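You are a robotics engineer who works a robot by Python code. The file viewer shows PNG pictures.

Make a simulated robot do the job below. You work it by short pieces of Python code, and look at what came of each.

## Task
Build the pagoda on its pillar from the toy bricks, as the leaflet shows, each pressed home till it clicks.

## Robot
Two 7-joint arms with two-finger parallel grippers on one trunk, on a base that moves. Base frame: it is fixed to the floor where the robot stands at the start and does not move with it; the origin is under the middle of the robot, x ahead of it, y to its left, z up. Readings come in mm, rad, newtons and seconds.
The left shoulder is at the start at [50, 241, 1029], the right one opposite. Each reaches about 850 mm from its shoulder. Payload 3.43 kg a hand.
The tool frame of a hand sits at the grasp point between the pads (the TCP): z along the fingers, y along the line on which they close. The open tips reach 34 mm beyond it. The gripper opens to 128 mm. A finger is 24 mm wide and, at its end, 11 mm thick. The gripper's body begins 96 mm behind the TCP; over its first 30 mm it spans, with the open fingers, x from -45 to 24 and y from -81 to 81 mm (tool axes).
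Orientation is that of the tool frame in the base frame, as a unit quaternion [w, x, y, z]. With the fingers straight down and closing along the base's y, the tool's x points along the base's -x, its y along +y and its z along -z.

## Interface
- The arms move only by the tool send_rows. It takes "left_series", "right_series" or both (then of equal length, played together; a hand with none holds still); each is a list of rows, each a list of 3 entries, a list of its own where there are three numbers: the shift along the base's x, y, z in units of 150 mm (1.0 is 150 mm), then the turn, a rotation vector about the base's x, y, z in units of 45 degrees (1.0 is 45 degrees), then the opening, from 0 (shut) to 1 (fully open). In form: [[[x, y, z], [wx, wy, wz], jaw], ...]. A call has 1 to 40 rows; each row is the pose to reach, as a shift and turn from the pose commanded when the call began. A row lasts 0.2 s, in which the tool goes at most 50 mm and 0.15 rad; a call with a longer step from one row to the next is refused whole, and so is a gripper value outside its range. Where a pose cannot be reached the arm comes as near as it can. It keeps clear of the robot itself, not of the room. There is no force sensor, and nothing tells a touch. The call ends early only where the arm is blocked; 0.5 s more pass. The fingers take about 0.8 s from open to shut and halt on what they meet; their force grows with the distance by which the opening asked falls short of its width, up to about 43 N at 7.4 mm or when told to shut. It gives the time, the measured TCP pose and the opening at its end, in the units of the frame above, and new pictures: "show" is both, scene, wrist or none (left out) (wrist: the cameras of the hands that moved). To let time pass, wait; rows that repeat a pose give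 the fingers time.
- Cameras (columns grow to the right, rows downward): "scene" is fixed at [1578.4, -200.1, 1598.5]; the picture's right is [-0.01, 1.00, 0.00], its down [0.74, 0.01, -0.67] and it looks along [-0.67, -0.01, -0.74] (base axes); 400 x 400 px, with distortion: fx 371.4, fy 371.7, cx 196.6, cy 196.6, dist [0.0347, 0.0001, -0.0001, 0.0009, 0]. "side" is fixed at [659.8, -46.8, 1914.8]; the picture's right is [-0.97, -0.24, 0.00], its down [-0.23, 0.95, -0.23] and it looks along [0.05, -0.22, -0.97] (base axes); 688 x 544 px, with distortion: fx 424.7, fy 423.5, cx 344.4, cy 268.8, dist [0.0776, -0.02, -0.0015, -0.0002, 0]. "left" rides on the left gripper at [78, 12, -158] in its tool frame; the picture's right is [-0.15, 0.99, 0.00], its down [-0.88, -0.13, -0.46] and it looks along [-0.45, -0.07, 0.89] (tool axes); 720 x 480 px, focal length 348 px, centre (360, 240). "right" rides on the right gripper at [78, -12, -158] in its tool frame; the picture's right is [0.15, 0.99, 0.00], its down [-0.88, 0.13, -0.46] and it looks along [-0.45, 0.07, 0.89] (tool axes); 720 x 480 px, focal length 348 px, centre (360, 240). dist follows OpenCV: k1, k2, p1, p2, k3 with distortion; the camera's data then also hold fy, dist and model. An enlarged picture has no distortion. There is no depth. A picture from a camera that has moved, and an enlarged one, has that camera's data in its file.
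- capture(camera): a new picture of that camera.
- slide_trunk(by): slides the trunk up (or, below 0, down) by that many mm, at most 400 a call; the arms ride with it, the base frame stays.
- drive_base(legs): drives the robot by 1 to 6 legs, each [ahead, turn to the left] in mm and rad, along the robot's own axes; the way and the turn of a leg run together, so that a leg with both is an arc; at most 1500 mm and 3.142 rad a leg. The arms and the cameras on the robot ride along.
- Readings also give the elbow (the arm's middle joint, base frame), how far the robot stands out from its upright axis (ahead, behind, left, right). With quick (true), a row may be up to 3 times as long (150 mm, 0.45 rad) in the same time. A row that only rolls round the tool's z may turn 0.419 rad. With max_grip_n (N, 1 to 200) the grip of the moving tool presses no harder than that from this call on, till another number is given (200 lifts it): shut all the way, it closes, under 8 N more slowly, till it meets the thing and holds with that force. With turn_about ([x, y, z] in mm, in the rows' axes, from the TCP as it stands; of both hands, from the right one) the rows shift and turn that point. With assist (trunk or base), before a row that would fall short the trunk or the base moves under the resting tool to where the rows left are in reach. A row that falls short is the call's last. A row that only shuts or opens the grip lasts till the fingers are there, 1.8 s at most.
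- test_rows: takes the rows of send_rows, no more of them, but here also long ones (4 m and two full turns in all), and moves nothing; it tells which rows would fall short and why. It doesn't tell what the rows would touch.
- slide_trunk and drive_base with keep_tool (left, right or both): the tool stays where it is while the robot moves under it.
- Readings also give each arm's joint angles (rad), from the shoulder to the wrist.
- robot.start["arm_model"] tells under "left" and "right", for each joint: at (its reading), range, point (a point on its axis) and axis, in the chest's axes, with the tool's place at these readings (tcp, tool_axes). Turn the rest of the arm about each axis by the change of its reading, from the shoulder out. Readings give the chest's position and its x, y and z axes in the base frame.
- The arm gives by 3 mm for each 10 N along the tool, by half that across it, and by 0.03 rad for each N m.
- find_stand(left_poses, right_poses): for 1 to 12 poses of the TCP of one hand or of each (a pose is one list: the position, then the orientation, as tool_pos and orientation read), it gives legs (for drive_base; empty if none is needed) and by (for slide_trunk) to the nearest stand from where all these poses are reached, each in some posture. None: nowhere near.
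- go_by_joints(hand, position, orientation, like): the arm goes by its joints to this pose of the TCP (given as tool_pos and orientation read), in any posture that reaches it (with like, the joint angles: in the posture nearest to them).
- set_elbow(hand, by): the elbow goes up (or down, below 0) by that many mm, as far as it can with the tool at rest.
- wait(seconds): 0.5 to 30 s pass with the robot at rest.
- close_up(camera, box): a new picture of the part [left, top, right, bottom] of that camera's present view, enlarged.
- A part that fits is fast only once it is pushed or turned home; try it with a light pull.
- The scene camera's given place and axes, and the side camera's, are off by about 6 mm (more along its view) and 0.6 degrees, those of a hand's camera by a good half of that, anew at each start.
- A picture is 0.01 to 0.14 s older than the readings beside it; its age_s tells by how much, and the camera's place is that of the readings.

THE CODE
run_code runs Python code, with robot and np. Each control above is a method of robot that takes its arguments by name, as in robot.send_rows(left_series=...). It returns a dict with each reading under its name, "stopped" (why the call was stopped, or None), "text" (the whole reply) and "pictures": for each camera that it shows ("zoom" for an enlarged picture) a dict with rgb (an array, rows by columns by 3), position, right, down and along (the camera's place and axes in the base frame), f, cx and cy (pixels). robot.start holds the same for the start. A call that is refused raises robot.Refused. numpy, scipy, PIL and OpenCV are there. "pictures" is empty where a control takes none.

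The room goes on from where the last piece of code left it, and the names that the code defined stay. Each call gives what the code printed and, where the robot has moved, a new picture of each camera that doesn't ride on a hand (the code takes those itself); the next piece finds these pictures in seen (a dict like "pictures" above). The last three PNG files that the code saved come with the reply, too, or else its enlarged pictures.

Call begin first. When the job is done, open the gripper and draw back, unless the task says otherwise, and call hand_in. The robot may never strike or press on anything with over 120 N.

Request:
begin()

```text
The code runs in /workdir/runs/start0.
clock: 0.0
left_tool_pos: [394.6, 196.2, 949.5]
left_orientation: [-0.001, 0.0, 1.0, 0.0]
left_width: 127.9
left_joint angles: [1.759, 0.799, -1.276, 1.927, -1.283, 1.92, -1.941]
left_elbow: [275.2, 448.8, 1076.1]
right_tool_pos: [353.2, -117.0, 1004.9]
right_orientation: [0.0, 0.0, 1.0, 0.001]
right_width: 127.9
right_joint angles: [1.824, 0.534, -1.141, 1.885, -1.155, 2.011, -1.648]
right_elbow: [311.9, -382.9, 1107.7]
trunk travel left (down, up): [-200.0, 201.0]
robot x, y, heading: [-1.6, 0.7, -0.003]
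stands out: [439.0, 280.0, 516.0, 450.0]
chest position: [-0.8, 0.1, 1030.3]
chest axes: [[1.0, 0.0, 0.0], [0.0, 1.0, 0.0], [0.0, 0.0, 1.0]]
at 0 s; pictures: scene, side
```

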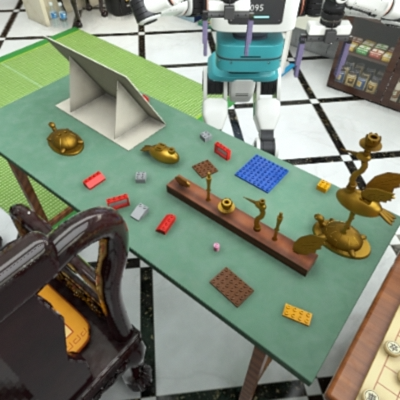

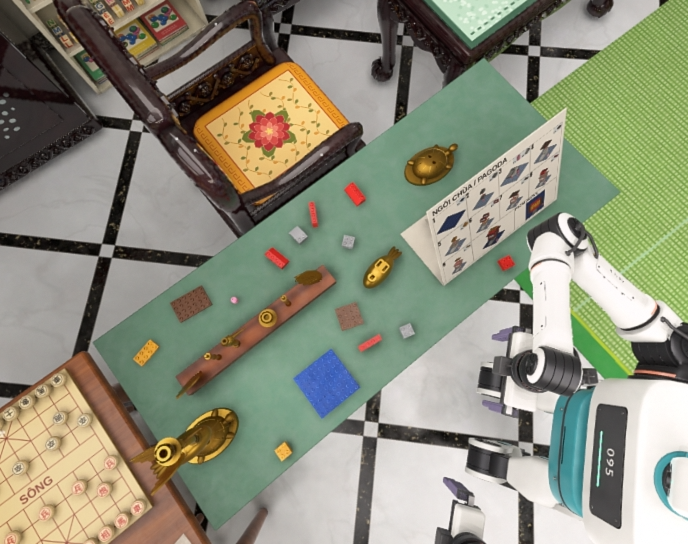

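```python
from PIL import Image
import cv2, time
print(robot.start.keys())
for k,v in robot.start['pictures'].items(): print(k,{a:b for a,b in v.items() if a!='rgb'})
print(robot.start['arm_model'])
def save(p,name): Image.fromarray(np.asarray(p['rgb']).astype(np.uint8)).save(name)
r=robot.close_up(camera='side',box=[415,100,585,295]); save(r['pictures']['zoom'],'a.png'); print(r['text'])
r=robot.capture(camera='left'); save(r['pictures']['left'],'b.png')
r=robot.capture(camera='right'); save(r['pictures']['right'],'c.png')
```

```text
dict_keys(['stopped', 'text', 'clock', 'left_tool_pos', 'left_orientation', 'left_width', 'left_joint angles', 'left_elbow', 'right_tool_pos', 'right_orientation', 'right_width', 'right_joint angles', 'right_elbow', 'trunk travel left (down, up)', 'robot x, y, heading', 'stands out', 'chest position', 'chest axes', 'pictures', 'arm_model'])
scene {'position': array([1578.4, -200.1, 1598.5]), 'right': array([-0.0108,  0.9999,  0.    ]), 'down': array([ 0.7384,  0.0079, -0.6743]), 'along': array([-0.6743, -0.0073, -0.7384]), 'f': 371.4, 'cx': 196.6, 'cy': 196.6, 'fy': 371.7, 'dist': array([ 0.0347,  0.0001, -0.0001,  0.0009,  0.    ]), 'model': 'radial', 'age_s': 0.051}
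right {'position': array([ 275.7, -130.4, 1164.2]), 'right': array([-1.464e-01,  9.892e-01,  5.000e-04]), 'down': array([0.88  , 0.1301, 0.4569]), 'along': array([ 0.452 ,  0.0673, -0.8895]), 'f': 347.5, 'cx': 360.0, 'cy': 240.0, 'age_s': 0.048}
left {'position': array([ 316.,  207., 1107.]), 'right': array([0.1458, 0.9893, 0.0012]), 'down': array([ 0.8798, -0.1302,  0.4571]), 'along': array([ 0.4524, -0.0656, -0.8894]), 'f': 347.5, 'cx': 360.0, 'cy': 240.0, 'age_s': 0.039}
side {'position': array([ 659.8,  -46.8, 1914.8]), 'right': array([-0.972 , -0.2351,  0.    ]), 'down': array([-0.2289,  0.9463, -0.2283]), 'along': array([ 0.0537, -0.2219, -0.9736]), 'f': 424.7, 'cx': 344.4, 'cy': 268.8, 'fy': 423.5, 'dist': array([ 0.0776, -0.02  , -0.0015, -0.0002,  0.    ]), 'model': 'radial', 'age_s': 0.08}
{'left': {'at': [1.75859, 0.79901, -1.27601, 1.92772, -1.28369, 1.91934, -1.94116], 'range': [[-1.15192, 2.96706], [-0.40143, 2.56563], [-2.56563, 2.56563], [0.03491, 2.51327], [-2.86234, 2.86234], [-2.00713, 2.00713], [-3.00197, 3.00197]], 'point': [[50.0, 176.8, 0.0], [50.0, 241.2, 0.0], [113.7, 307.8, 12.1], [274.8, 450.0, 48.6], [324.7, 374.7, 86.8], [394.3, 196.1, 156.5], [394.3, 196.0, 101.5]], 'axis': [[0.0, -1.0, 0.0], [-0.1866, 0.0, 0.9824], [-0.6851, -0.7167, -0.1301], [0.3831, -0.2026, -0.9012], [-0.3411, 0.8756, -0.3419], [0.9318, 0.3631, 0.0002], [-0.0004, 0.0003, 1.0]], 'slides': [False, False, False, False, False, False, False], 'tcp': [394.4, 196.0, -79.5], 'tool_axes': [[-1.0, -0.0012, -0.0003], [-0.0012, 1.0, -0.0003], [0.0004, -0.0003, -1.0]]}, 'right': {'at': [1.82335, 0.5339, -1.14057, 1.88565, -1.15523, 2.00992, -1.64707], 'range': [[-1.15192, 2.96706], [-0.40143, 2.56563], [-2.56563, 2.56563], [0.03491, 2.51327], [-2.86234, 2.86234], [-2.00713, 2.00713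], [-3.00197, 3.00197]], 'point': [[50.0, -176.7, 0.0], [50.0, -241.1, 0.0], [127.5, -288.5, 20.0], [315.3, -383.3, 77.0], [339.8, -301.5, 125.4], [353.8, -117.6, 212.5], [353.9, -117.5, 157.5]], 'axis': [[0.0, -1.0, 0.0], [0.2498, 0.0, -0.9683], [0.8335, -0.5089, 0.215], [-0.4325, -0.359, 0.8271], [0.0686, 0.9016, 0.4272], [-0.9971, 0.076, -0.0003], [0.0005, 0.0022, -1.0]], 'slides': [False, False, False, False, False, False, False], 'tcp': [353.9, -117.1, -23.5], 'tool_axes': [[-1.0, -0.0003, -0.0005], [-0.0003, 1.0, 0.0022], [0.0005, 0.0022, -1.0]]}}
2.81 times; it has an f, cx and cy of its own
at 0 s; pictures: a.png, b.png, c.png
```

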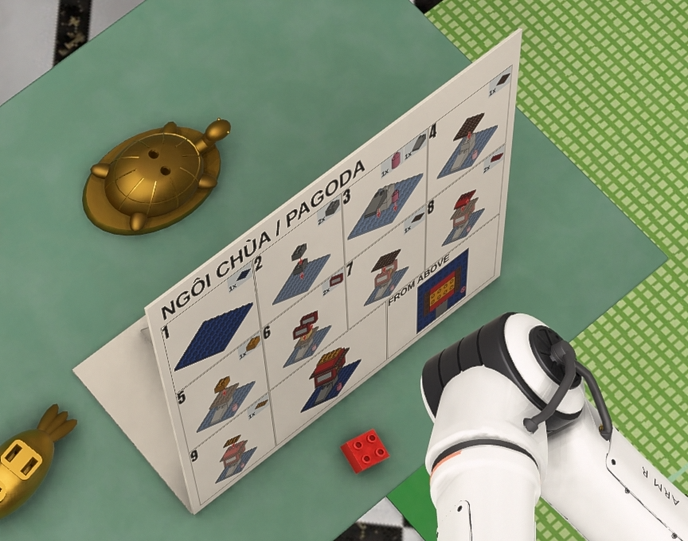

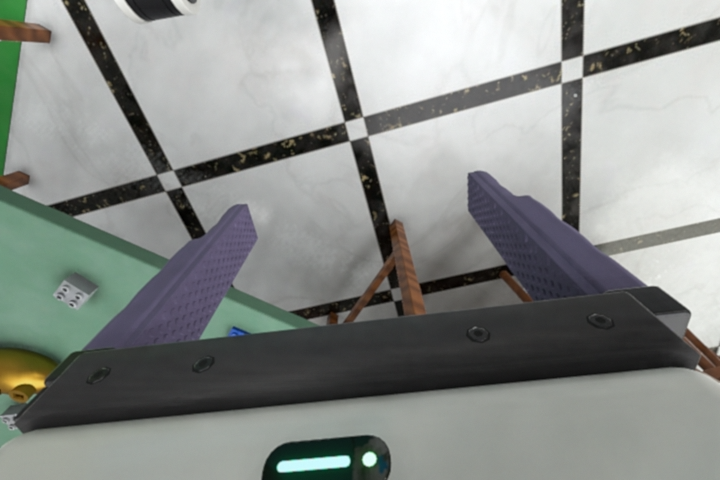

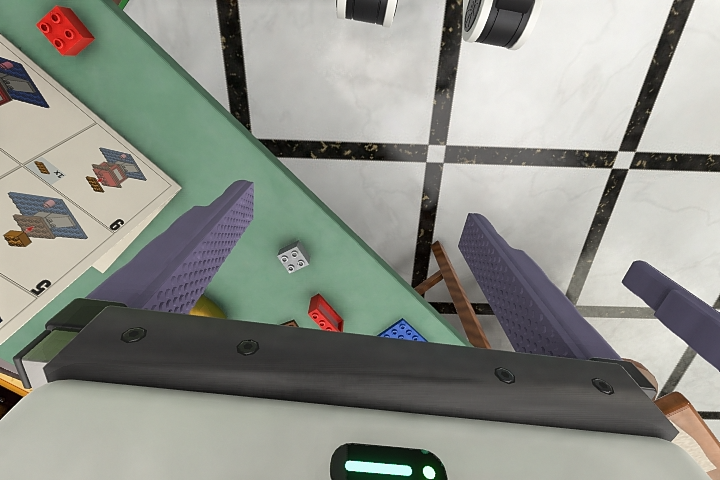

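```python
r=robot.close_up(camera='side',box=[250,170,420,305]); save(r['pictures']['zoom'],'a.png'); z1=r['pictures']['zoom']
r=robot.close_up(camera='side',box=[265,290,435,425]); save(r['pictures']['zoom'],'b.png'); z2=r['pictures']['zoom']
r=robot.close_up(camera='side',box=[115,255,285,390]); save(r['pictures']['zoom'],'c.png'); z3=r['pictures']['zoom']
print({a:b for a,b in z3.items() if a!='rgb'})
```

```text
{'position': array([ 659.8,  -46.8, 1914.8]), 'right': array([-0.972 , -0.2351,  0.    ]), 'down': array([-0.2289,  0.9463, -0.2283]), 'along': array([ 0.0537, -0.2219, -0.9736]), 'f': 1709.2, 'cx': 914.9, 'cy': 55.4, 'age_s': 0.08}
at 0 s; pictures: a.png, b.png, c.png
```

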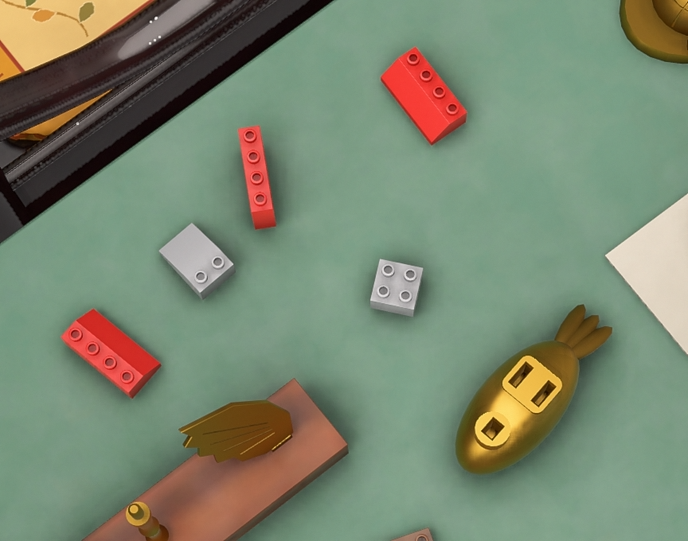

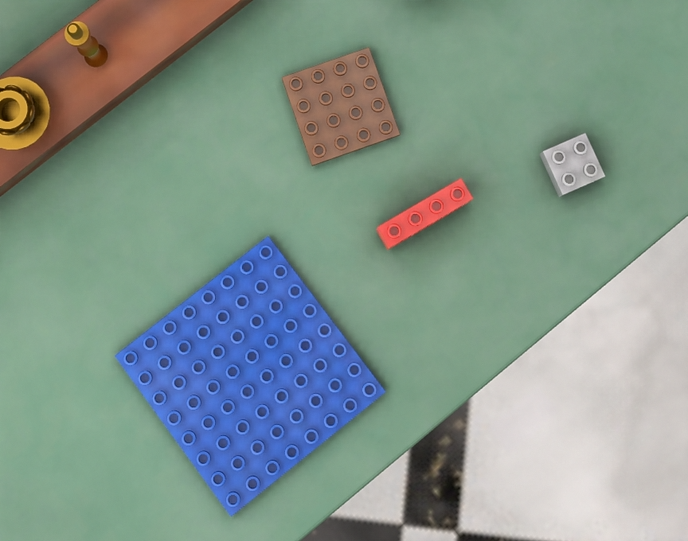

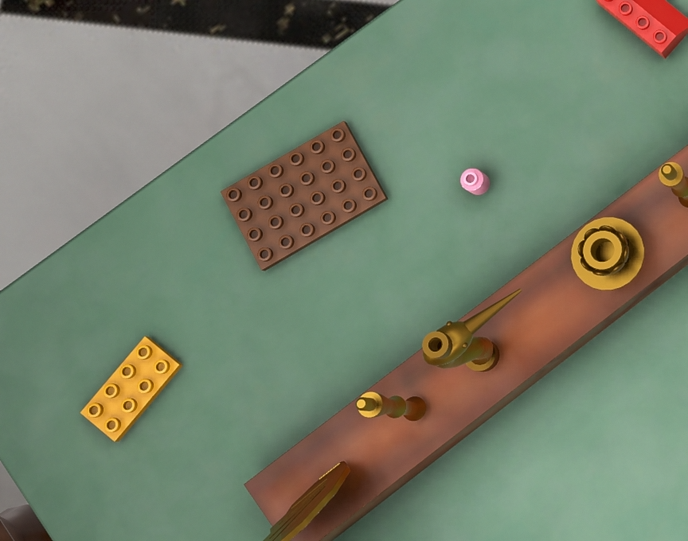

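```python
from scipy.spatial.transform import Rotation as Ro
def ray(p,u,v):
    fy=p.get('fy',p['f'])
    if 'dist' in p and p['dist'] is not None:
        K=np.array([[p['f'],0,p['cx']],[0,fy,p['cy']],[0,0,1]],float)
        x,y=cv2.undistortPoints(np.array([[[u,v]]],float),K,np.array(p['dist'],float))[0,0]
    else: x,y=(u-p['cx'])/p['f'],(v-p['cy'])/fy
    d=np.array(p['right'])*x+np.array(p['down'])*y+np.array(p['along'])
    return np.array(p['position'],float),d/np.linalg.norm(d)
def onz(p,u,v,z):
    o,d=ray(p,u,v); return o+d*(z-o[2])/d[2]
def tri(*rs):
    A=np.zeros((3,3));b=np.zeros(3)
    for o,d in rs:
        M=np.eye(3)-np.outer(d,d);A+=M;b+=M@o
    x=np.linalg.solve(A,b)
    return x,[round(float(np.linalg.norm(np.cross(x-o,d))),1) for o,d in rs]
def proj(p,X):
    X=np.atleast_2d(X)-np.array(p['position'])
    z=X@np.array(p['along']); x=X@np.array(p['right'])/z; y=X@np.array(p['down'])/z
    if 'dist' in p and p['dist'] is not None:
        k=p['dist'];r2=x*x+y*y;s=1+k[0]*r2+k[1]*r2*r2
        x,y=x*s+2*k[2]*x*y+k[3]*(r2+2*x*x), y*s+k[2]*(r2+2*y*y)+2*k[3]*x*y
    return np.c_[p['cx']+p['f']*x,p['cy']+p.get('fy',p['f'])*y]
np.set_printoptions(precision=2,suppress=True,linewidth=160)
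r=robot.close_up(camera='scene',box=[185,115,295,225]); save(r['pictures']['zoom'],'a.png'); s1=r['pictures']['zoom']
r=robot.close_up(camera='scene',box=[70,140,190,260]); save(r['pictures']['zoom'],'b.png'); s2=r['pictures']['zoom']
r=robot.close_up(camera='scene',box=[190,220,320,350]); save(r['pictures']['zoom'],'c.png'); s3=r['pictures']['zoom']
S=robot.start['pictures']['scene'];D=robot.start['pictures']['side']
print(tri(ray(S,216,246),ray(D,234,300)))
print(tri(ray(S,262,173),ray(D,327,383)))
print(tri(ray(S,297,314),ray(D,146,352)))
```

```text
(array([ 995.38, -153.62,  761.61]), [0.1, 0.1])
(array([696.1 ,   2.48, 749.89]), [2.3, 2.3])
(array([1181.01,   33.52,  751.37]), [1.4, 1.4])
at 0 s; pictures: a.png, b.png, c.png
```

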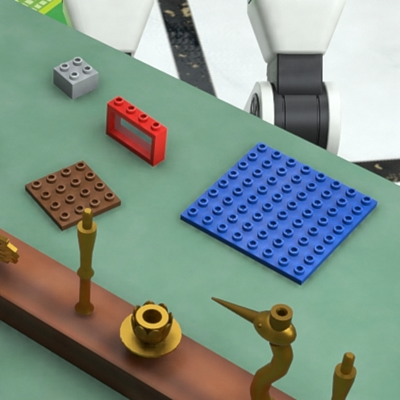

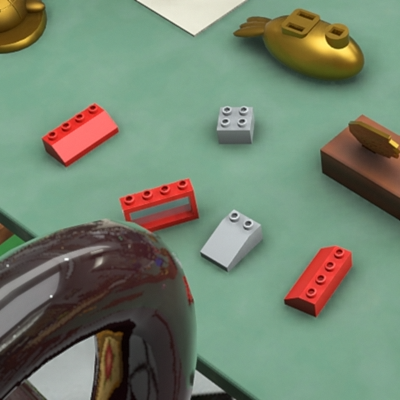

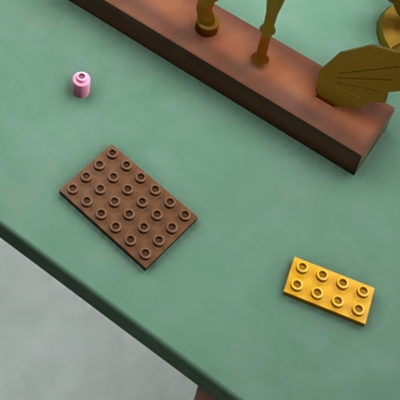

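```python
ZT=744
for n,uv in dict(leafBL=(445,285),leafBR=(557,200),leafback=(402,233),tabA=(620,193),tabB=(486,59),tabC=(94,342),tabD=(218,528),
   blue=(327,383),brown44=(348,316),win1=(370,343),grey1=(407,330),red22=(506,263),yel22=(283,450),grey2=(348,241),gslope=(298,235),win2=(313,214),
   rslope1=(355,194),rslope2=(276,258),pink=(234,300),brown46=(191,304),yel24=(146,352),crane=(200,440),rackA=(326,266),rackB=(178,378),rackC=(190,395),rackD=(336,281),fish=(381,268),turtle=(429,165)).items():
    print(n,onz(D,*uv,ZT))
print(tri(ray(S,47,38),ray(D,566,108)), tri(ray(S,129,80),ray(D,427,211)),tri(ray(S,166,125),ray(D,445,285)))
print(tri(ray(S,372,142),ray(D,166,451)))
r=robot.close_up(camera='side',box=[420,175,535,290]); save(r['pictures']['zoom'],'a.png')
r=robot.close_up(camera='side',box=[470,105,585,220]); save(r['pictures']['zoom'],'b.png')
```

```text
leafBL [ 440.09 -334.32  744.  ]
leafBR [ 176.13 -656.07  744.  ]
leafback [ 587.97 -455.94  744.  ]
tabA [   8.93 -716.09  744.  ]
tabB [  453.74 -1070.76   744.  ]
tabC [1323.73   38.08  744.  ]
tabD [869.28 385.64 744.  ]
blue [695.85   0.42 744.  ]
brown44 [ 683.2  -185.64  744.  ]
win1 [ 608.04 -128.29  744.  ]
grey1 [ 517.67 -186.42  744.  ]
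red22 [ 286.71 -436.51  744.  ]
yel22 [764.42 184.54 744.  ]
grey2 [ 733.67 -396.07  744.  ]
gslope [ 877.86 -379.67  744.  ]
win2 [ 851.96 -451.95  744.  ]
rslope1 [ 747.36 -541.45  744.  ]
rslope2 [ 920.76 -298.62  744.  ]
pink [1000.52 -155.18  744.  ]
brown46 [1110.93 -117.3   744.  ]
yel24 [1183.89   32.63  744.  ]
crane [975.75 209.06 744.  ]
rackA [ 777.01 -309.32  744.  ]
rackB [1080.41   77.49  744.  ]
rackC [1036.15  111.18  744.  ]
rackD [ 739.03 -273.74  744.  ]
fish [ 624.2  -340.26  744.  ]
turtle [ 554.25 -682.24  744.  ]
(array([ 300.38, -738.74, 1011.57]), [7.0, 7.0]) (array([ 560.62, -421.4 , 1006.26]), [6.5, 6.5]) (array([ 441.74, -329.77,  750.9 ]), [2.8, 2.8])
(array([ 939.53,  169.59, 1078.31]), [3.0, 3.0])
at 0 s; pictures: a.png, b.png
```

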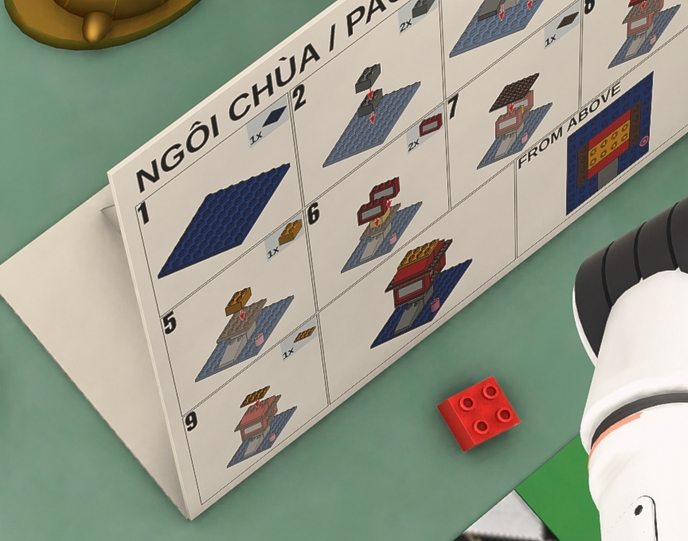

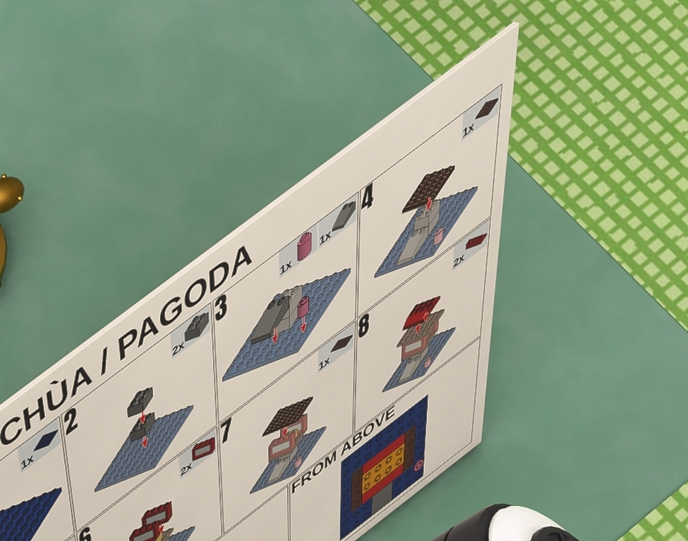

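```python
H0=-0.663
EA=np.array([np.cos(H0),np.sin(H0),0]);EL=np.array([-np.sin(H0),np.cos(H0),0]);EZ=np.array([0,0,1.])
def W(a,l,z): return a*EA+l*EL+z*EZ
def T(p): p=np.array(p); return np.array([p@EA,p@EL,p[2]])
R0=np.diag([-1.,1,-1])
def Rz(a): return Ro.from_rotvec([0,0,a]).as_matrix()
def Ry(a): return Ro.from_rotvec([0,a,0]).as_matrix()
def Rx(a): return Ro.from_rotvec([a,0,0]).as_matrix()
def q2R(q): return Ro.from_quat([q[1],q[2],q[3],q[0]]).as_matrix()
def R2q(R): q=Ro.from_matrix(R).as_quat(); return [float(q[3]),float(q[0]),float(q[1]),float(q[2])]
def Rd(yaw=0,pitch=0):
    # yaw (deg) relative to table frame ; pitch>0 leans the fingers toward tool -x (away from the camera)
    return Rz(H0+np.radians(yaw))@R0@Ry(-np.radians(pitch))
st=dict(robot.start)
JAW={'left':1.0,'right':1.0}
def upd(r):
    for k,v in r.items():
        if k not in('pictures','text'): st[k]=v
    if r.get('stopped'): print('STOPPED:',r['stopped'])
    return r
def pose(h): return np.array(st[h+'_tool_pos'],float),q2R(st[h+'_orientation'])
def mkrows(h,p,R,jaw=None,step=35,astep=0.12,p0=None,Rs=None):
    if p0 is None: p0,Rs=pose(h)
    dp=np.array(p,float)-p0; rv=Ro.from_matrix(R@Rs.T).as_rotvec()
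    n=int(max(1,np.ceil(np.linalg.norm(dp)/step),np.ceil(np.linalg.norm(rv)/astep)))
    j=JAW[h] if jaw is None else jaw
    return [[list(map(float,dp*(i/n)/150)),list(map(float,rv*(i/n)/(np.pi/4))),float(j)] for i in range(1,n+1)]
def test(h,p,R):
    return robot.test_rows(**{h+'_series':mkrows(h,p,R)[:40]})['text']
def move(h,p,R=None,jaw=None,step=35,astep=0.12,fix=0,**kw):
    if R is None: R=pose(h)[1]
    rows=mkrows(h,p,R,jaw,step,astep)
    assert len(rows)<=40,len(rows)
    if jaw is not None: JAW[h]=jaw
    r=upd(robot.send_rows(**{h+'_series':rows},**kw))
    for i in range(fix):
        if r.get('stopped'): break
        pp,RR=pose(h)
        if np.linalg.norm(pp-p)<0.3 and Ro.from_matrix(R@RR.T).magnitude()<0.003: break
        r=upd(robot.send_rows(**{h+'_series':mkrows(h,p,R)}))
    pp,RR=pose(h)
    e=np.linalg.norm(pp-p)
    if e>3: print('move err',T(pp-p),r['text'][-400:])
    return r
def show(h):
    p,R=pose(h); print(h,'T',T(p),'width',st[h+'_width'],'j',st[h+'_joint angles'],'elbow',T(st[h+'_elbow']))
def cap(c,name=None):
    p=robot.capture(camera=c)['pictures'][c]
    if name: save(p,name)
    return p
def zoom(c,box,name=None):
    p=robot.close_up(camera=c,box=[int(b) for b in box])['pictures']['zoom']
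    if name: save(p,name)
    return p
r=upd(robot.drive_base(legs=[[0,H0]])); print(r['text'])
show('left');show('right')
print(test('right',W(400,-200,980),Rd(0,50)))
```

```text
clock: 2.3
left_tool_pos: [431.4, -91.9, 948.7]
left_orientation: [0.0, 0.329, 0.944, 0.001]
left_width: 127.9
left_joint angles: [1.758, 0.798, -1.276, 1.927, -1.285, 1.92, -1.941]
left_elbow: [495.1, 184.6, 1076.6]
right_tool_pos: [204.7, -311.7, 1005.9]
right_orientation: [0.0, 0.329, 0.944, 0.001]
right_width: 127.9
right_joint angles: [1.824, 0.536, -1.14, 1.887, -1.154, 2.011, -1.646]
right_elbow: [8.8, -494.2, 1107.4]
trunk travel left (down, up): [-200.0, 201.0]
robot x, y, heading: [-0.5, 1.0, -0.67]
stands out: [440.0, 280.0, 516.0, 451.0]
chest position: [-0.7, 0.2, 1030.2]
chest axes: [[0.7836, -0.6213, 0.0], [0.6213, 0.7836, -0.0002], [0.0001, 0.0002, 1.0]]
left T [396.57 193.09 948.7 ] width 127.9 j [1.758, 0.798, -1.276, 1.927, -1.285, 1.92, -1.941] elbow [ 276.59  450.22 1076.6 ]
right T [ 353.18 -119.68 1005.9 ] width 127.9 j [1.824, 0.536, -1.14, 1.887, -1.154, 2.011, -1.646] elbow [ 311.11 -384.09 1107.4 ]
right hand would fall short: row 8 (row 8: joint 4 at its end (1 is at the shoulder); short by 12.0 mm and 0.105 rad; the last pose is in reach with the trunk moved by -50.0 mm; with assist the robot looks for a place from which the rows are in reach)
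at 2 s; pictures: scene, side
```

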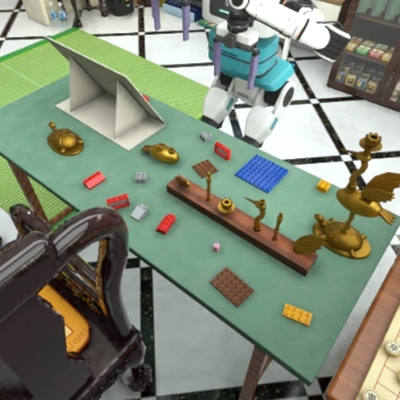

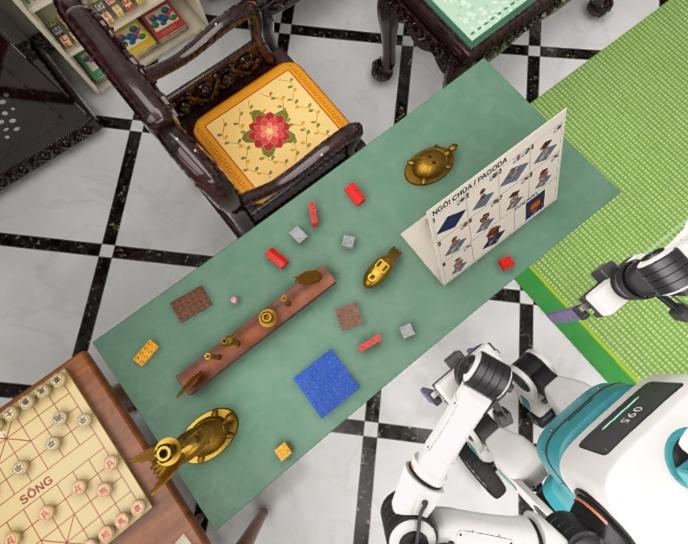

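```python
t=test('right',W(480,-190,1040),Rd(0,52)); print(t)
if 'short' not in t:
    move('right',W(480,-190,1040),Rd(0,52)); show('right')
    p=cap('right'); Image.fromarray(p['rgb'][::-1,::-1]).save('a.png')
```

```text
every row is in reach
right T [ 479.69 -190.52 1040.1 ] width 127.9 j [2.037, 0.918, -1.454, 2.265, -1.929, 1.553, -1.813] elbow [ 226.46 -474.55 1121.3 ]
at 4 s; pictures: scene, side, a.png
```

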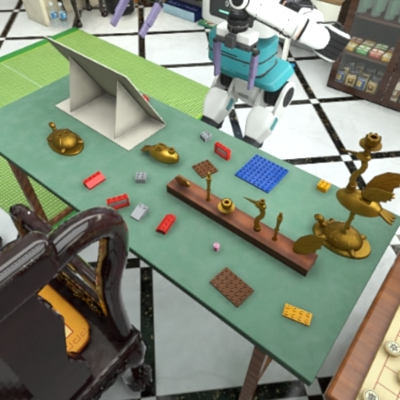

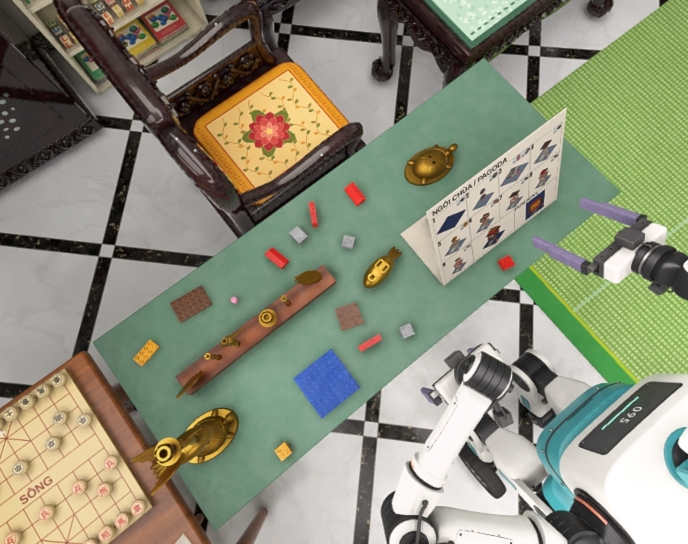

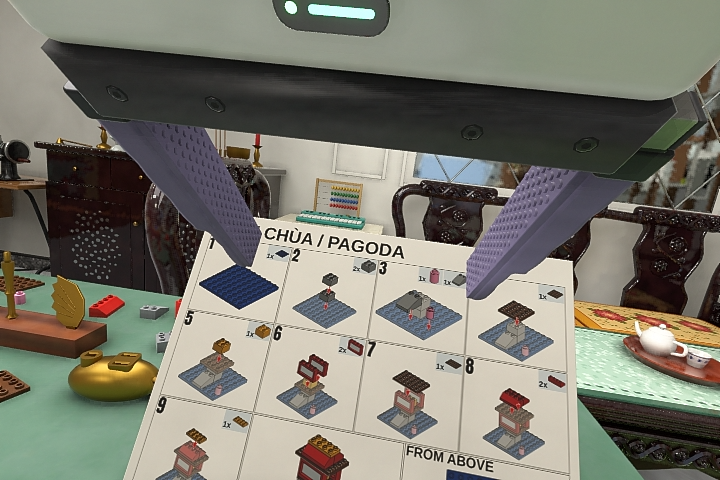

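```python
def zf(box,name,c='right'):
    # box in the flipped picture
    l,t,r_,b=box
    p=zoom(c,[720-r_,480-b,720-l,480-t]); Image.fromarray(p['rgb'][::-1,::-1]).resize((1080,720),Image.LANCZOS).save(name); return p
zf([265,255,385,335],'a.png');zf([360,260,480,345],'b.png');zf([460,280,580,365],'c.png')
```

```text
at 4 s; pictures: a.png, b.png, c.png
```

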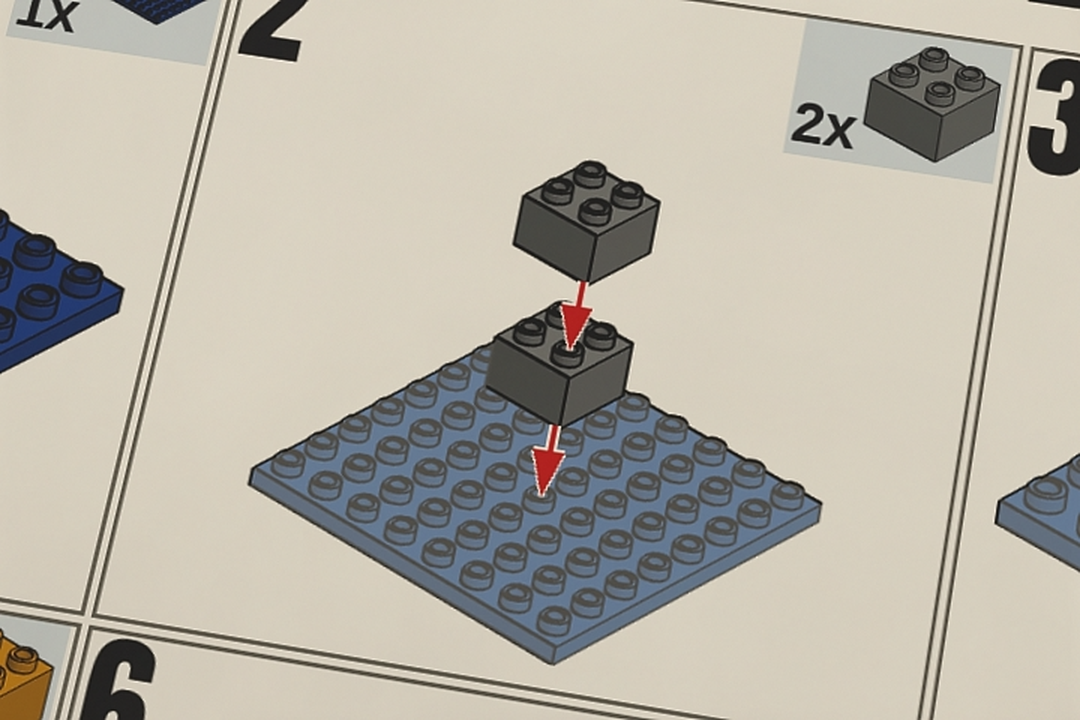

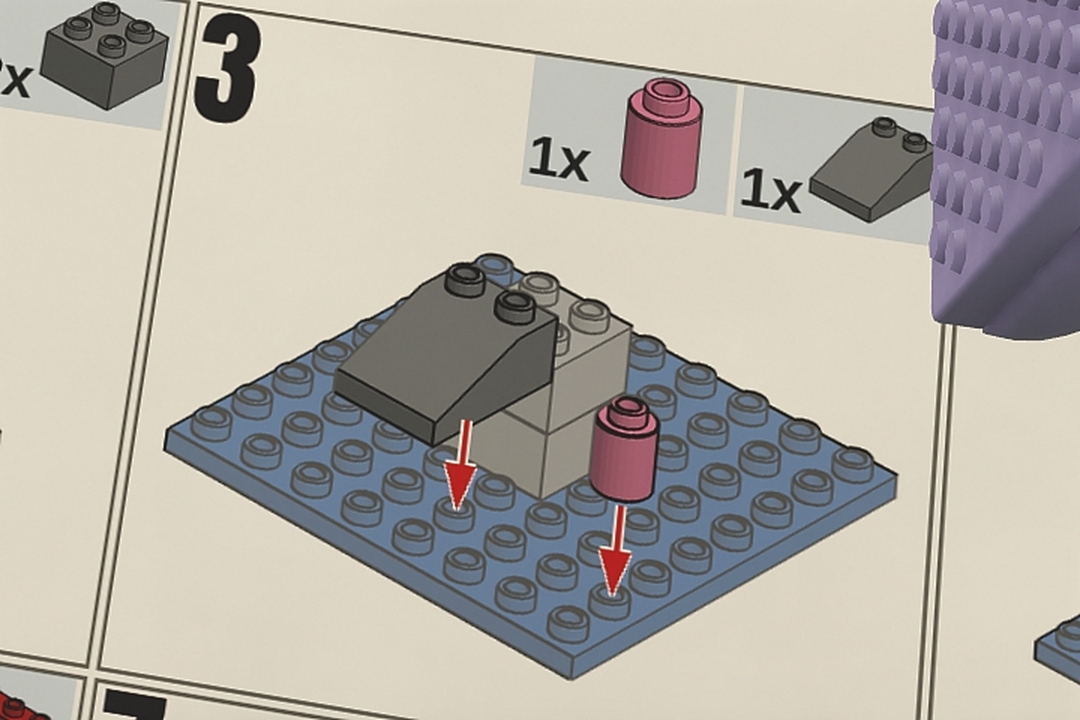

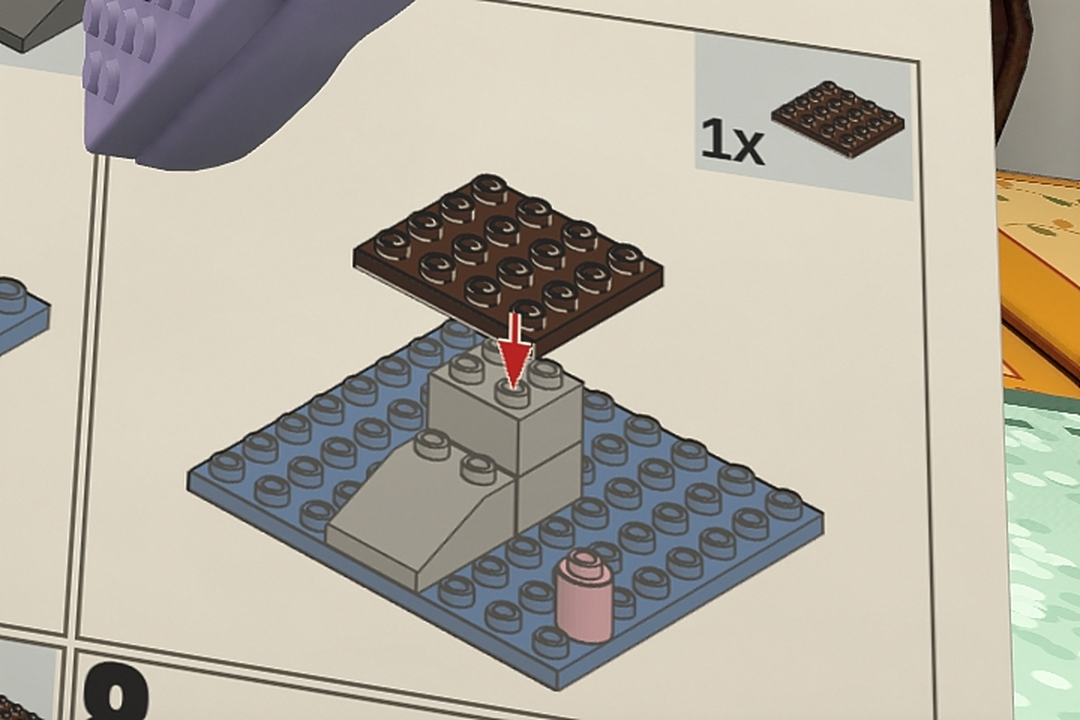

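```python
zf([155,318,281,402],'a.png');zf([250,335,376,420],'b.png');zf([350,355,480,442],'c.png')
```

```text
at 4 s; pictures: a.png, b.png, c.png
```

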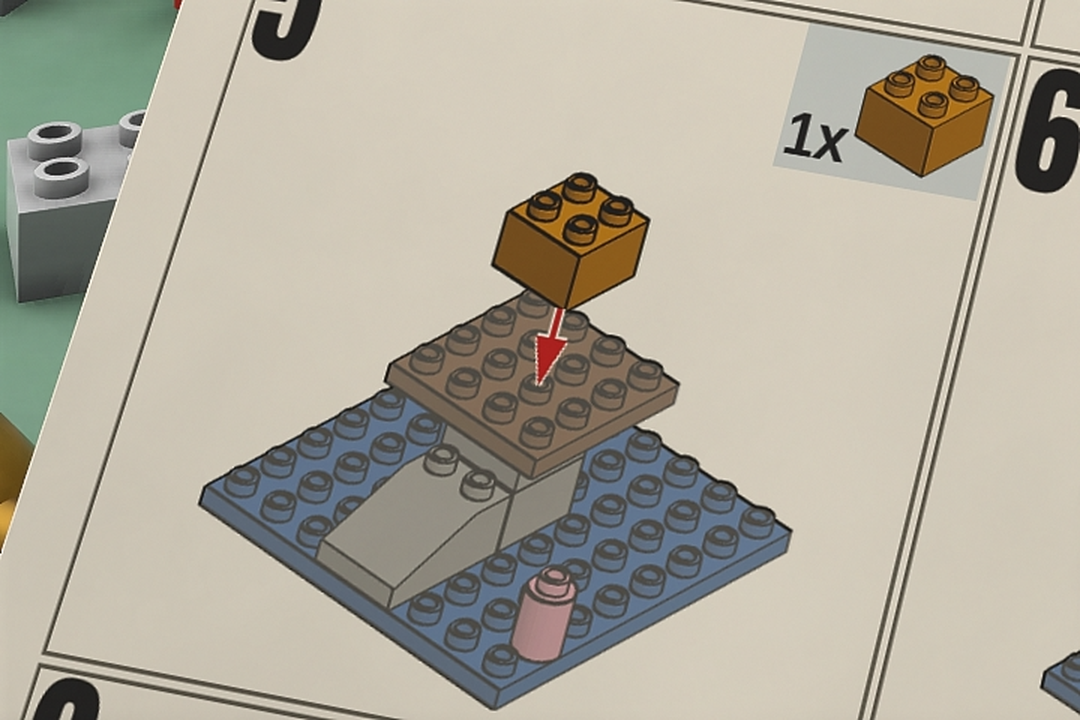

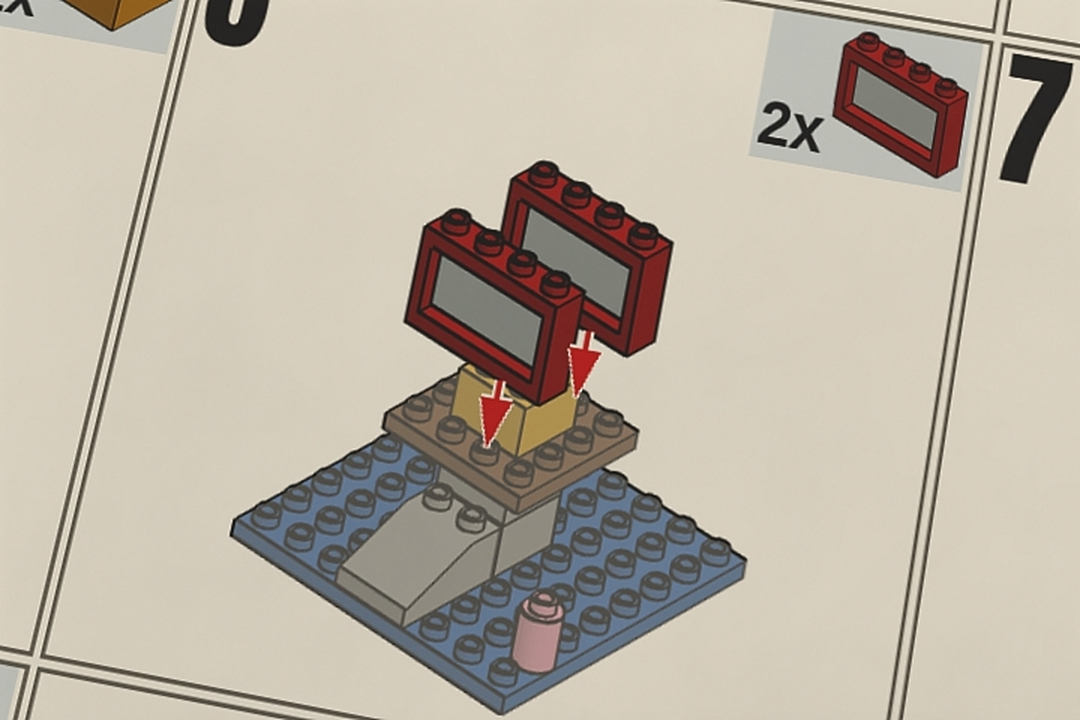

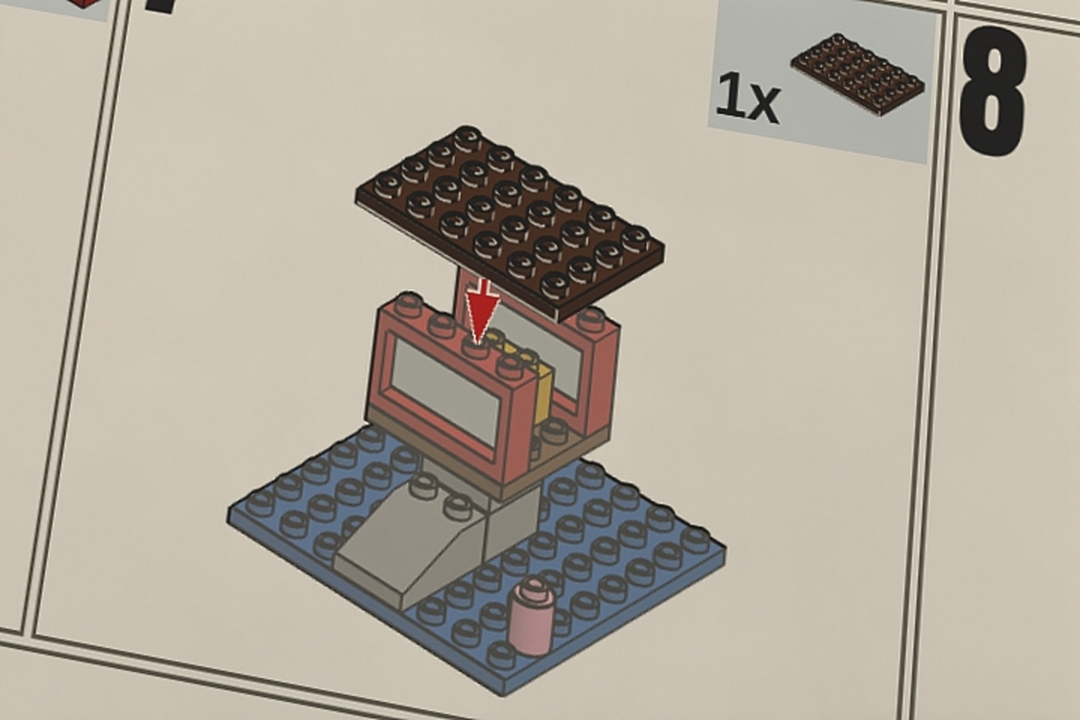

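```python
zf([450,372,585,462],'a.png')
move('right',W(450,-190,990),Rd(0,42)); show('right')
p=cap('right'); Image.fromarray(p['rgb'][::-1,::-1]).save('b.png')
```

```text
right T [ 450.49 -189.85  989.4 ] width 127.9 j [1.984, 0.929, -1.459, 2.306, -1.812, 1.583, -1.784] elbow [ 230.77 -479.43 1110.6 ]
at 5 s; pictures: scene, side, a.png, b.png
```

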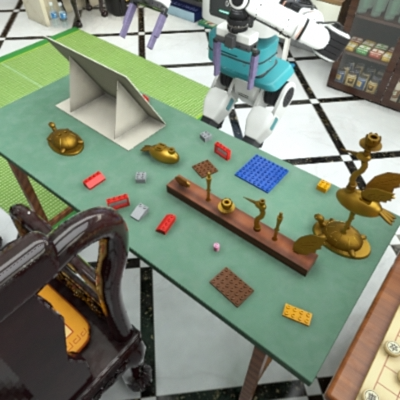

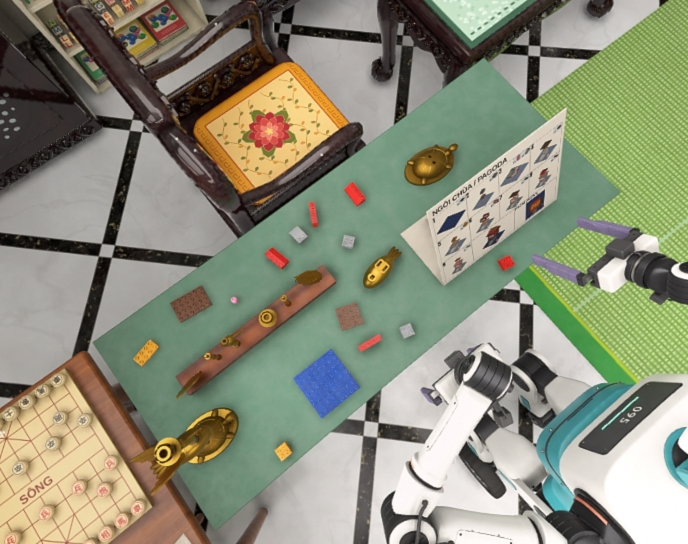

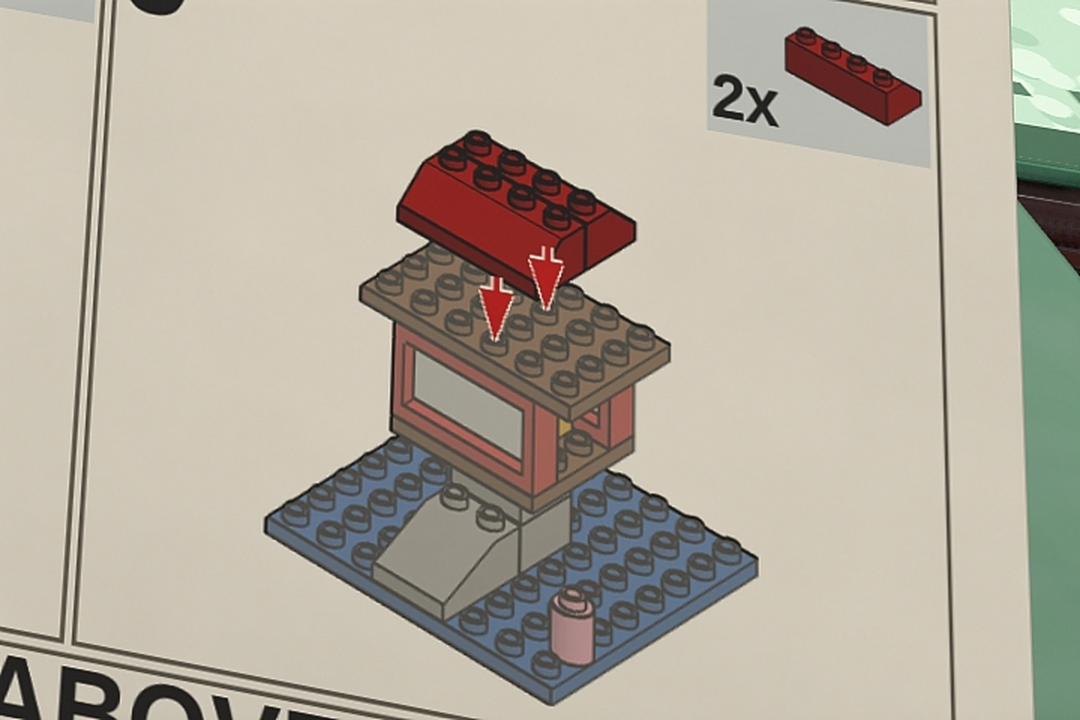

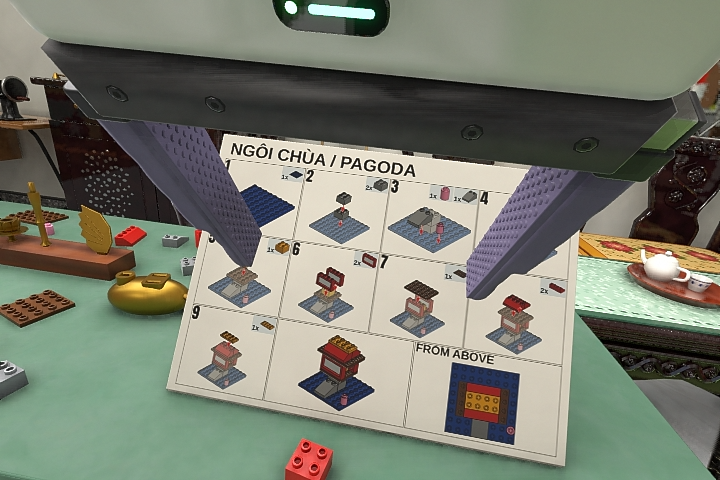

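```python
zf([165,305,300,395],'a.png');zf([270,322,410,416],'b.png');zf([400,340,565,450],'c.png')
```

```text
at 5 s; pictures: a.png, b.png, c.png
```

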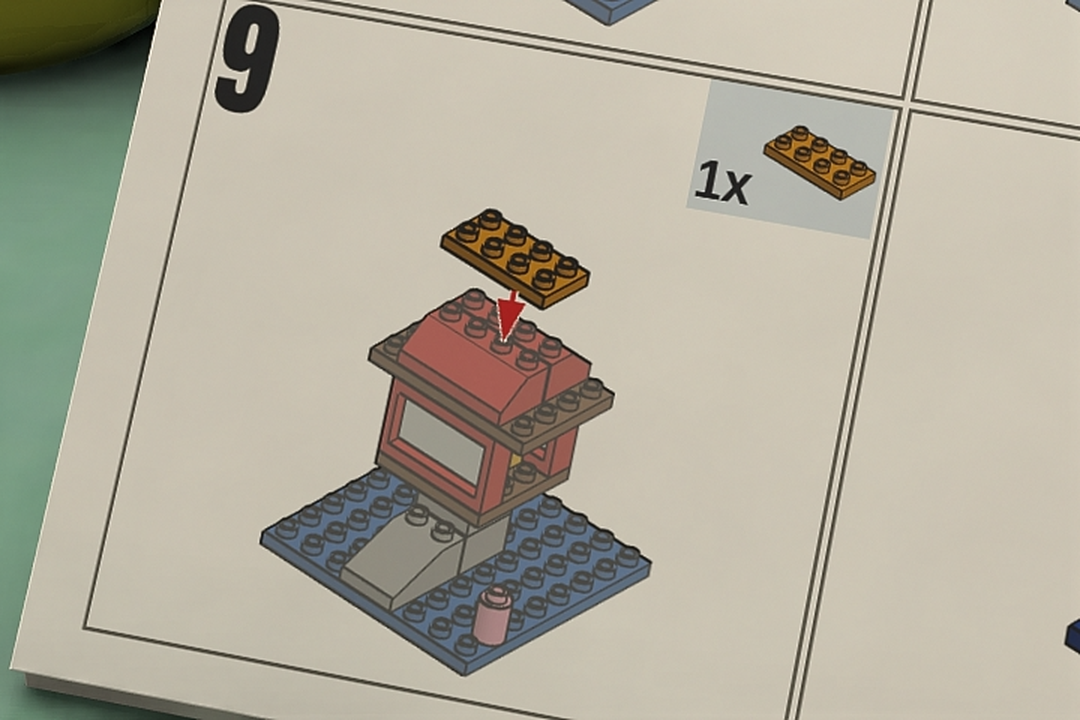

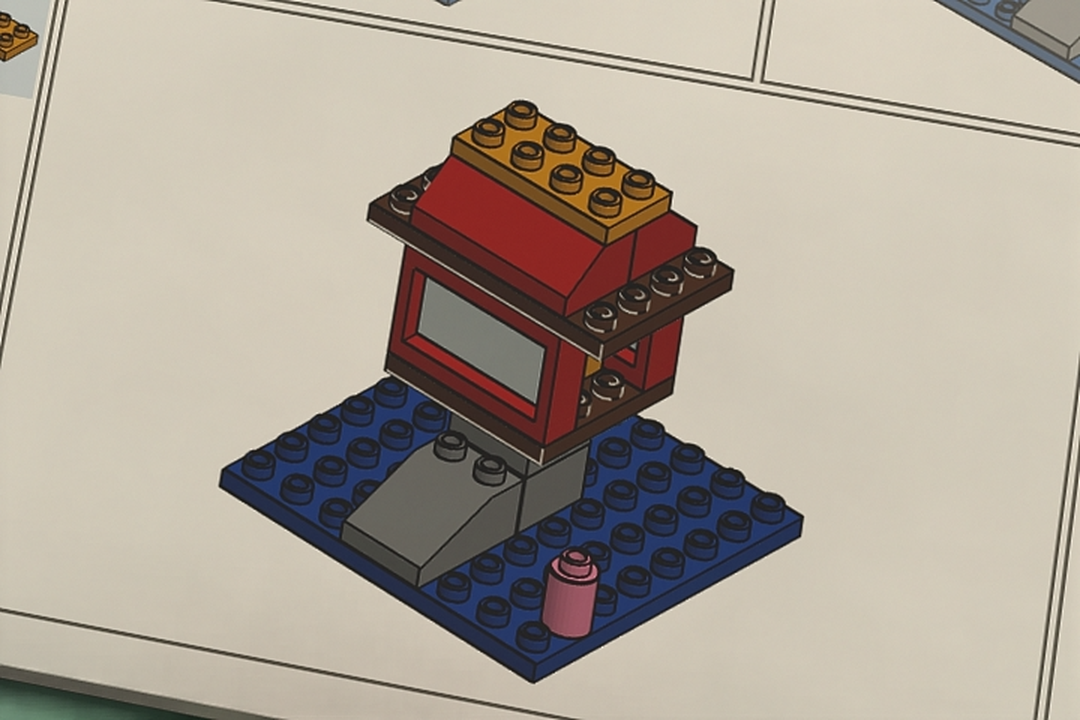

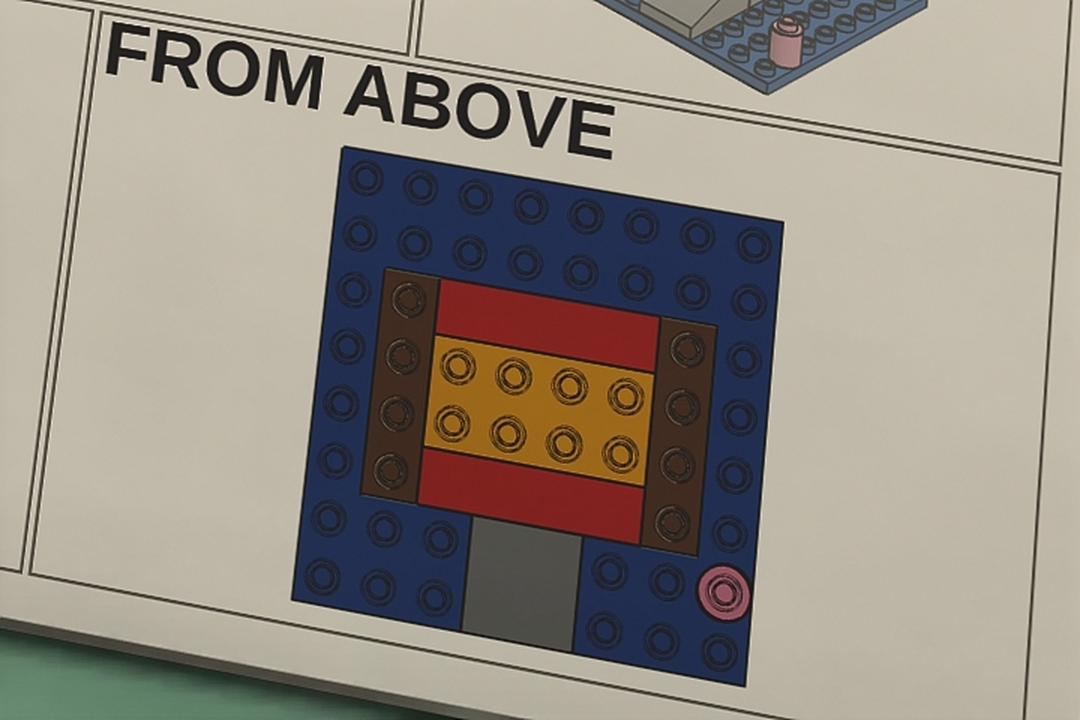

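```python
zr=zoom('side',[400,300,688,544],'a.png')
zs=zoom('scene',[170,0,330,160]); Image.fromarray(zs['rgb']).resize((800,800),Image.LANCZOS).save('b.png')
move('right',W(350,-150,1000),Rd(0,0)); show('right')
p=cap('right'); Image.fromarray(p['rgb'][::-1,::-1]).save('c.png'); pr=p
```

```text
right T [ 349.5  -150.21 1000.  ] width 127.9 j [2.079, 0.691, -1.454, 1.937, -1.028, 1.826, -1.812] elbow [ 266.04 -424.99 1150.8 ]
at 7 s; pictures: scene, side, a.png, b.png, c.png
```

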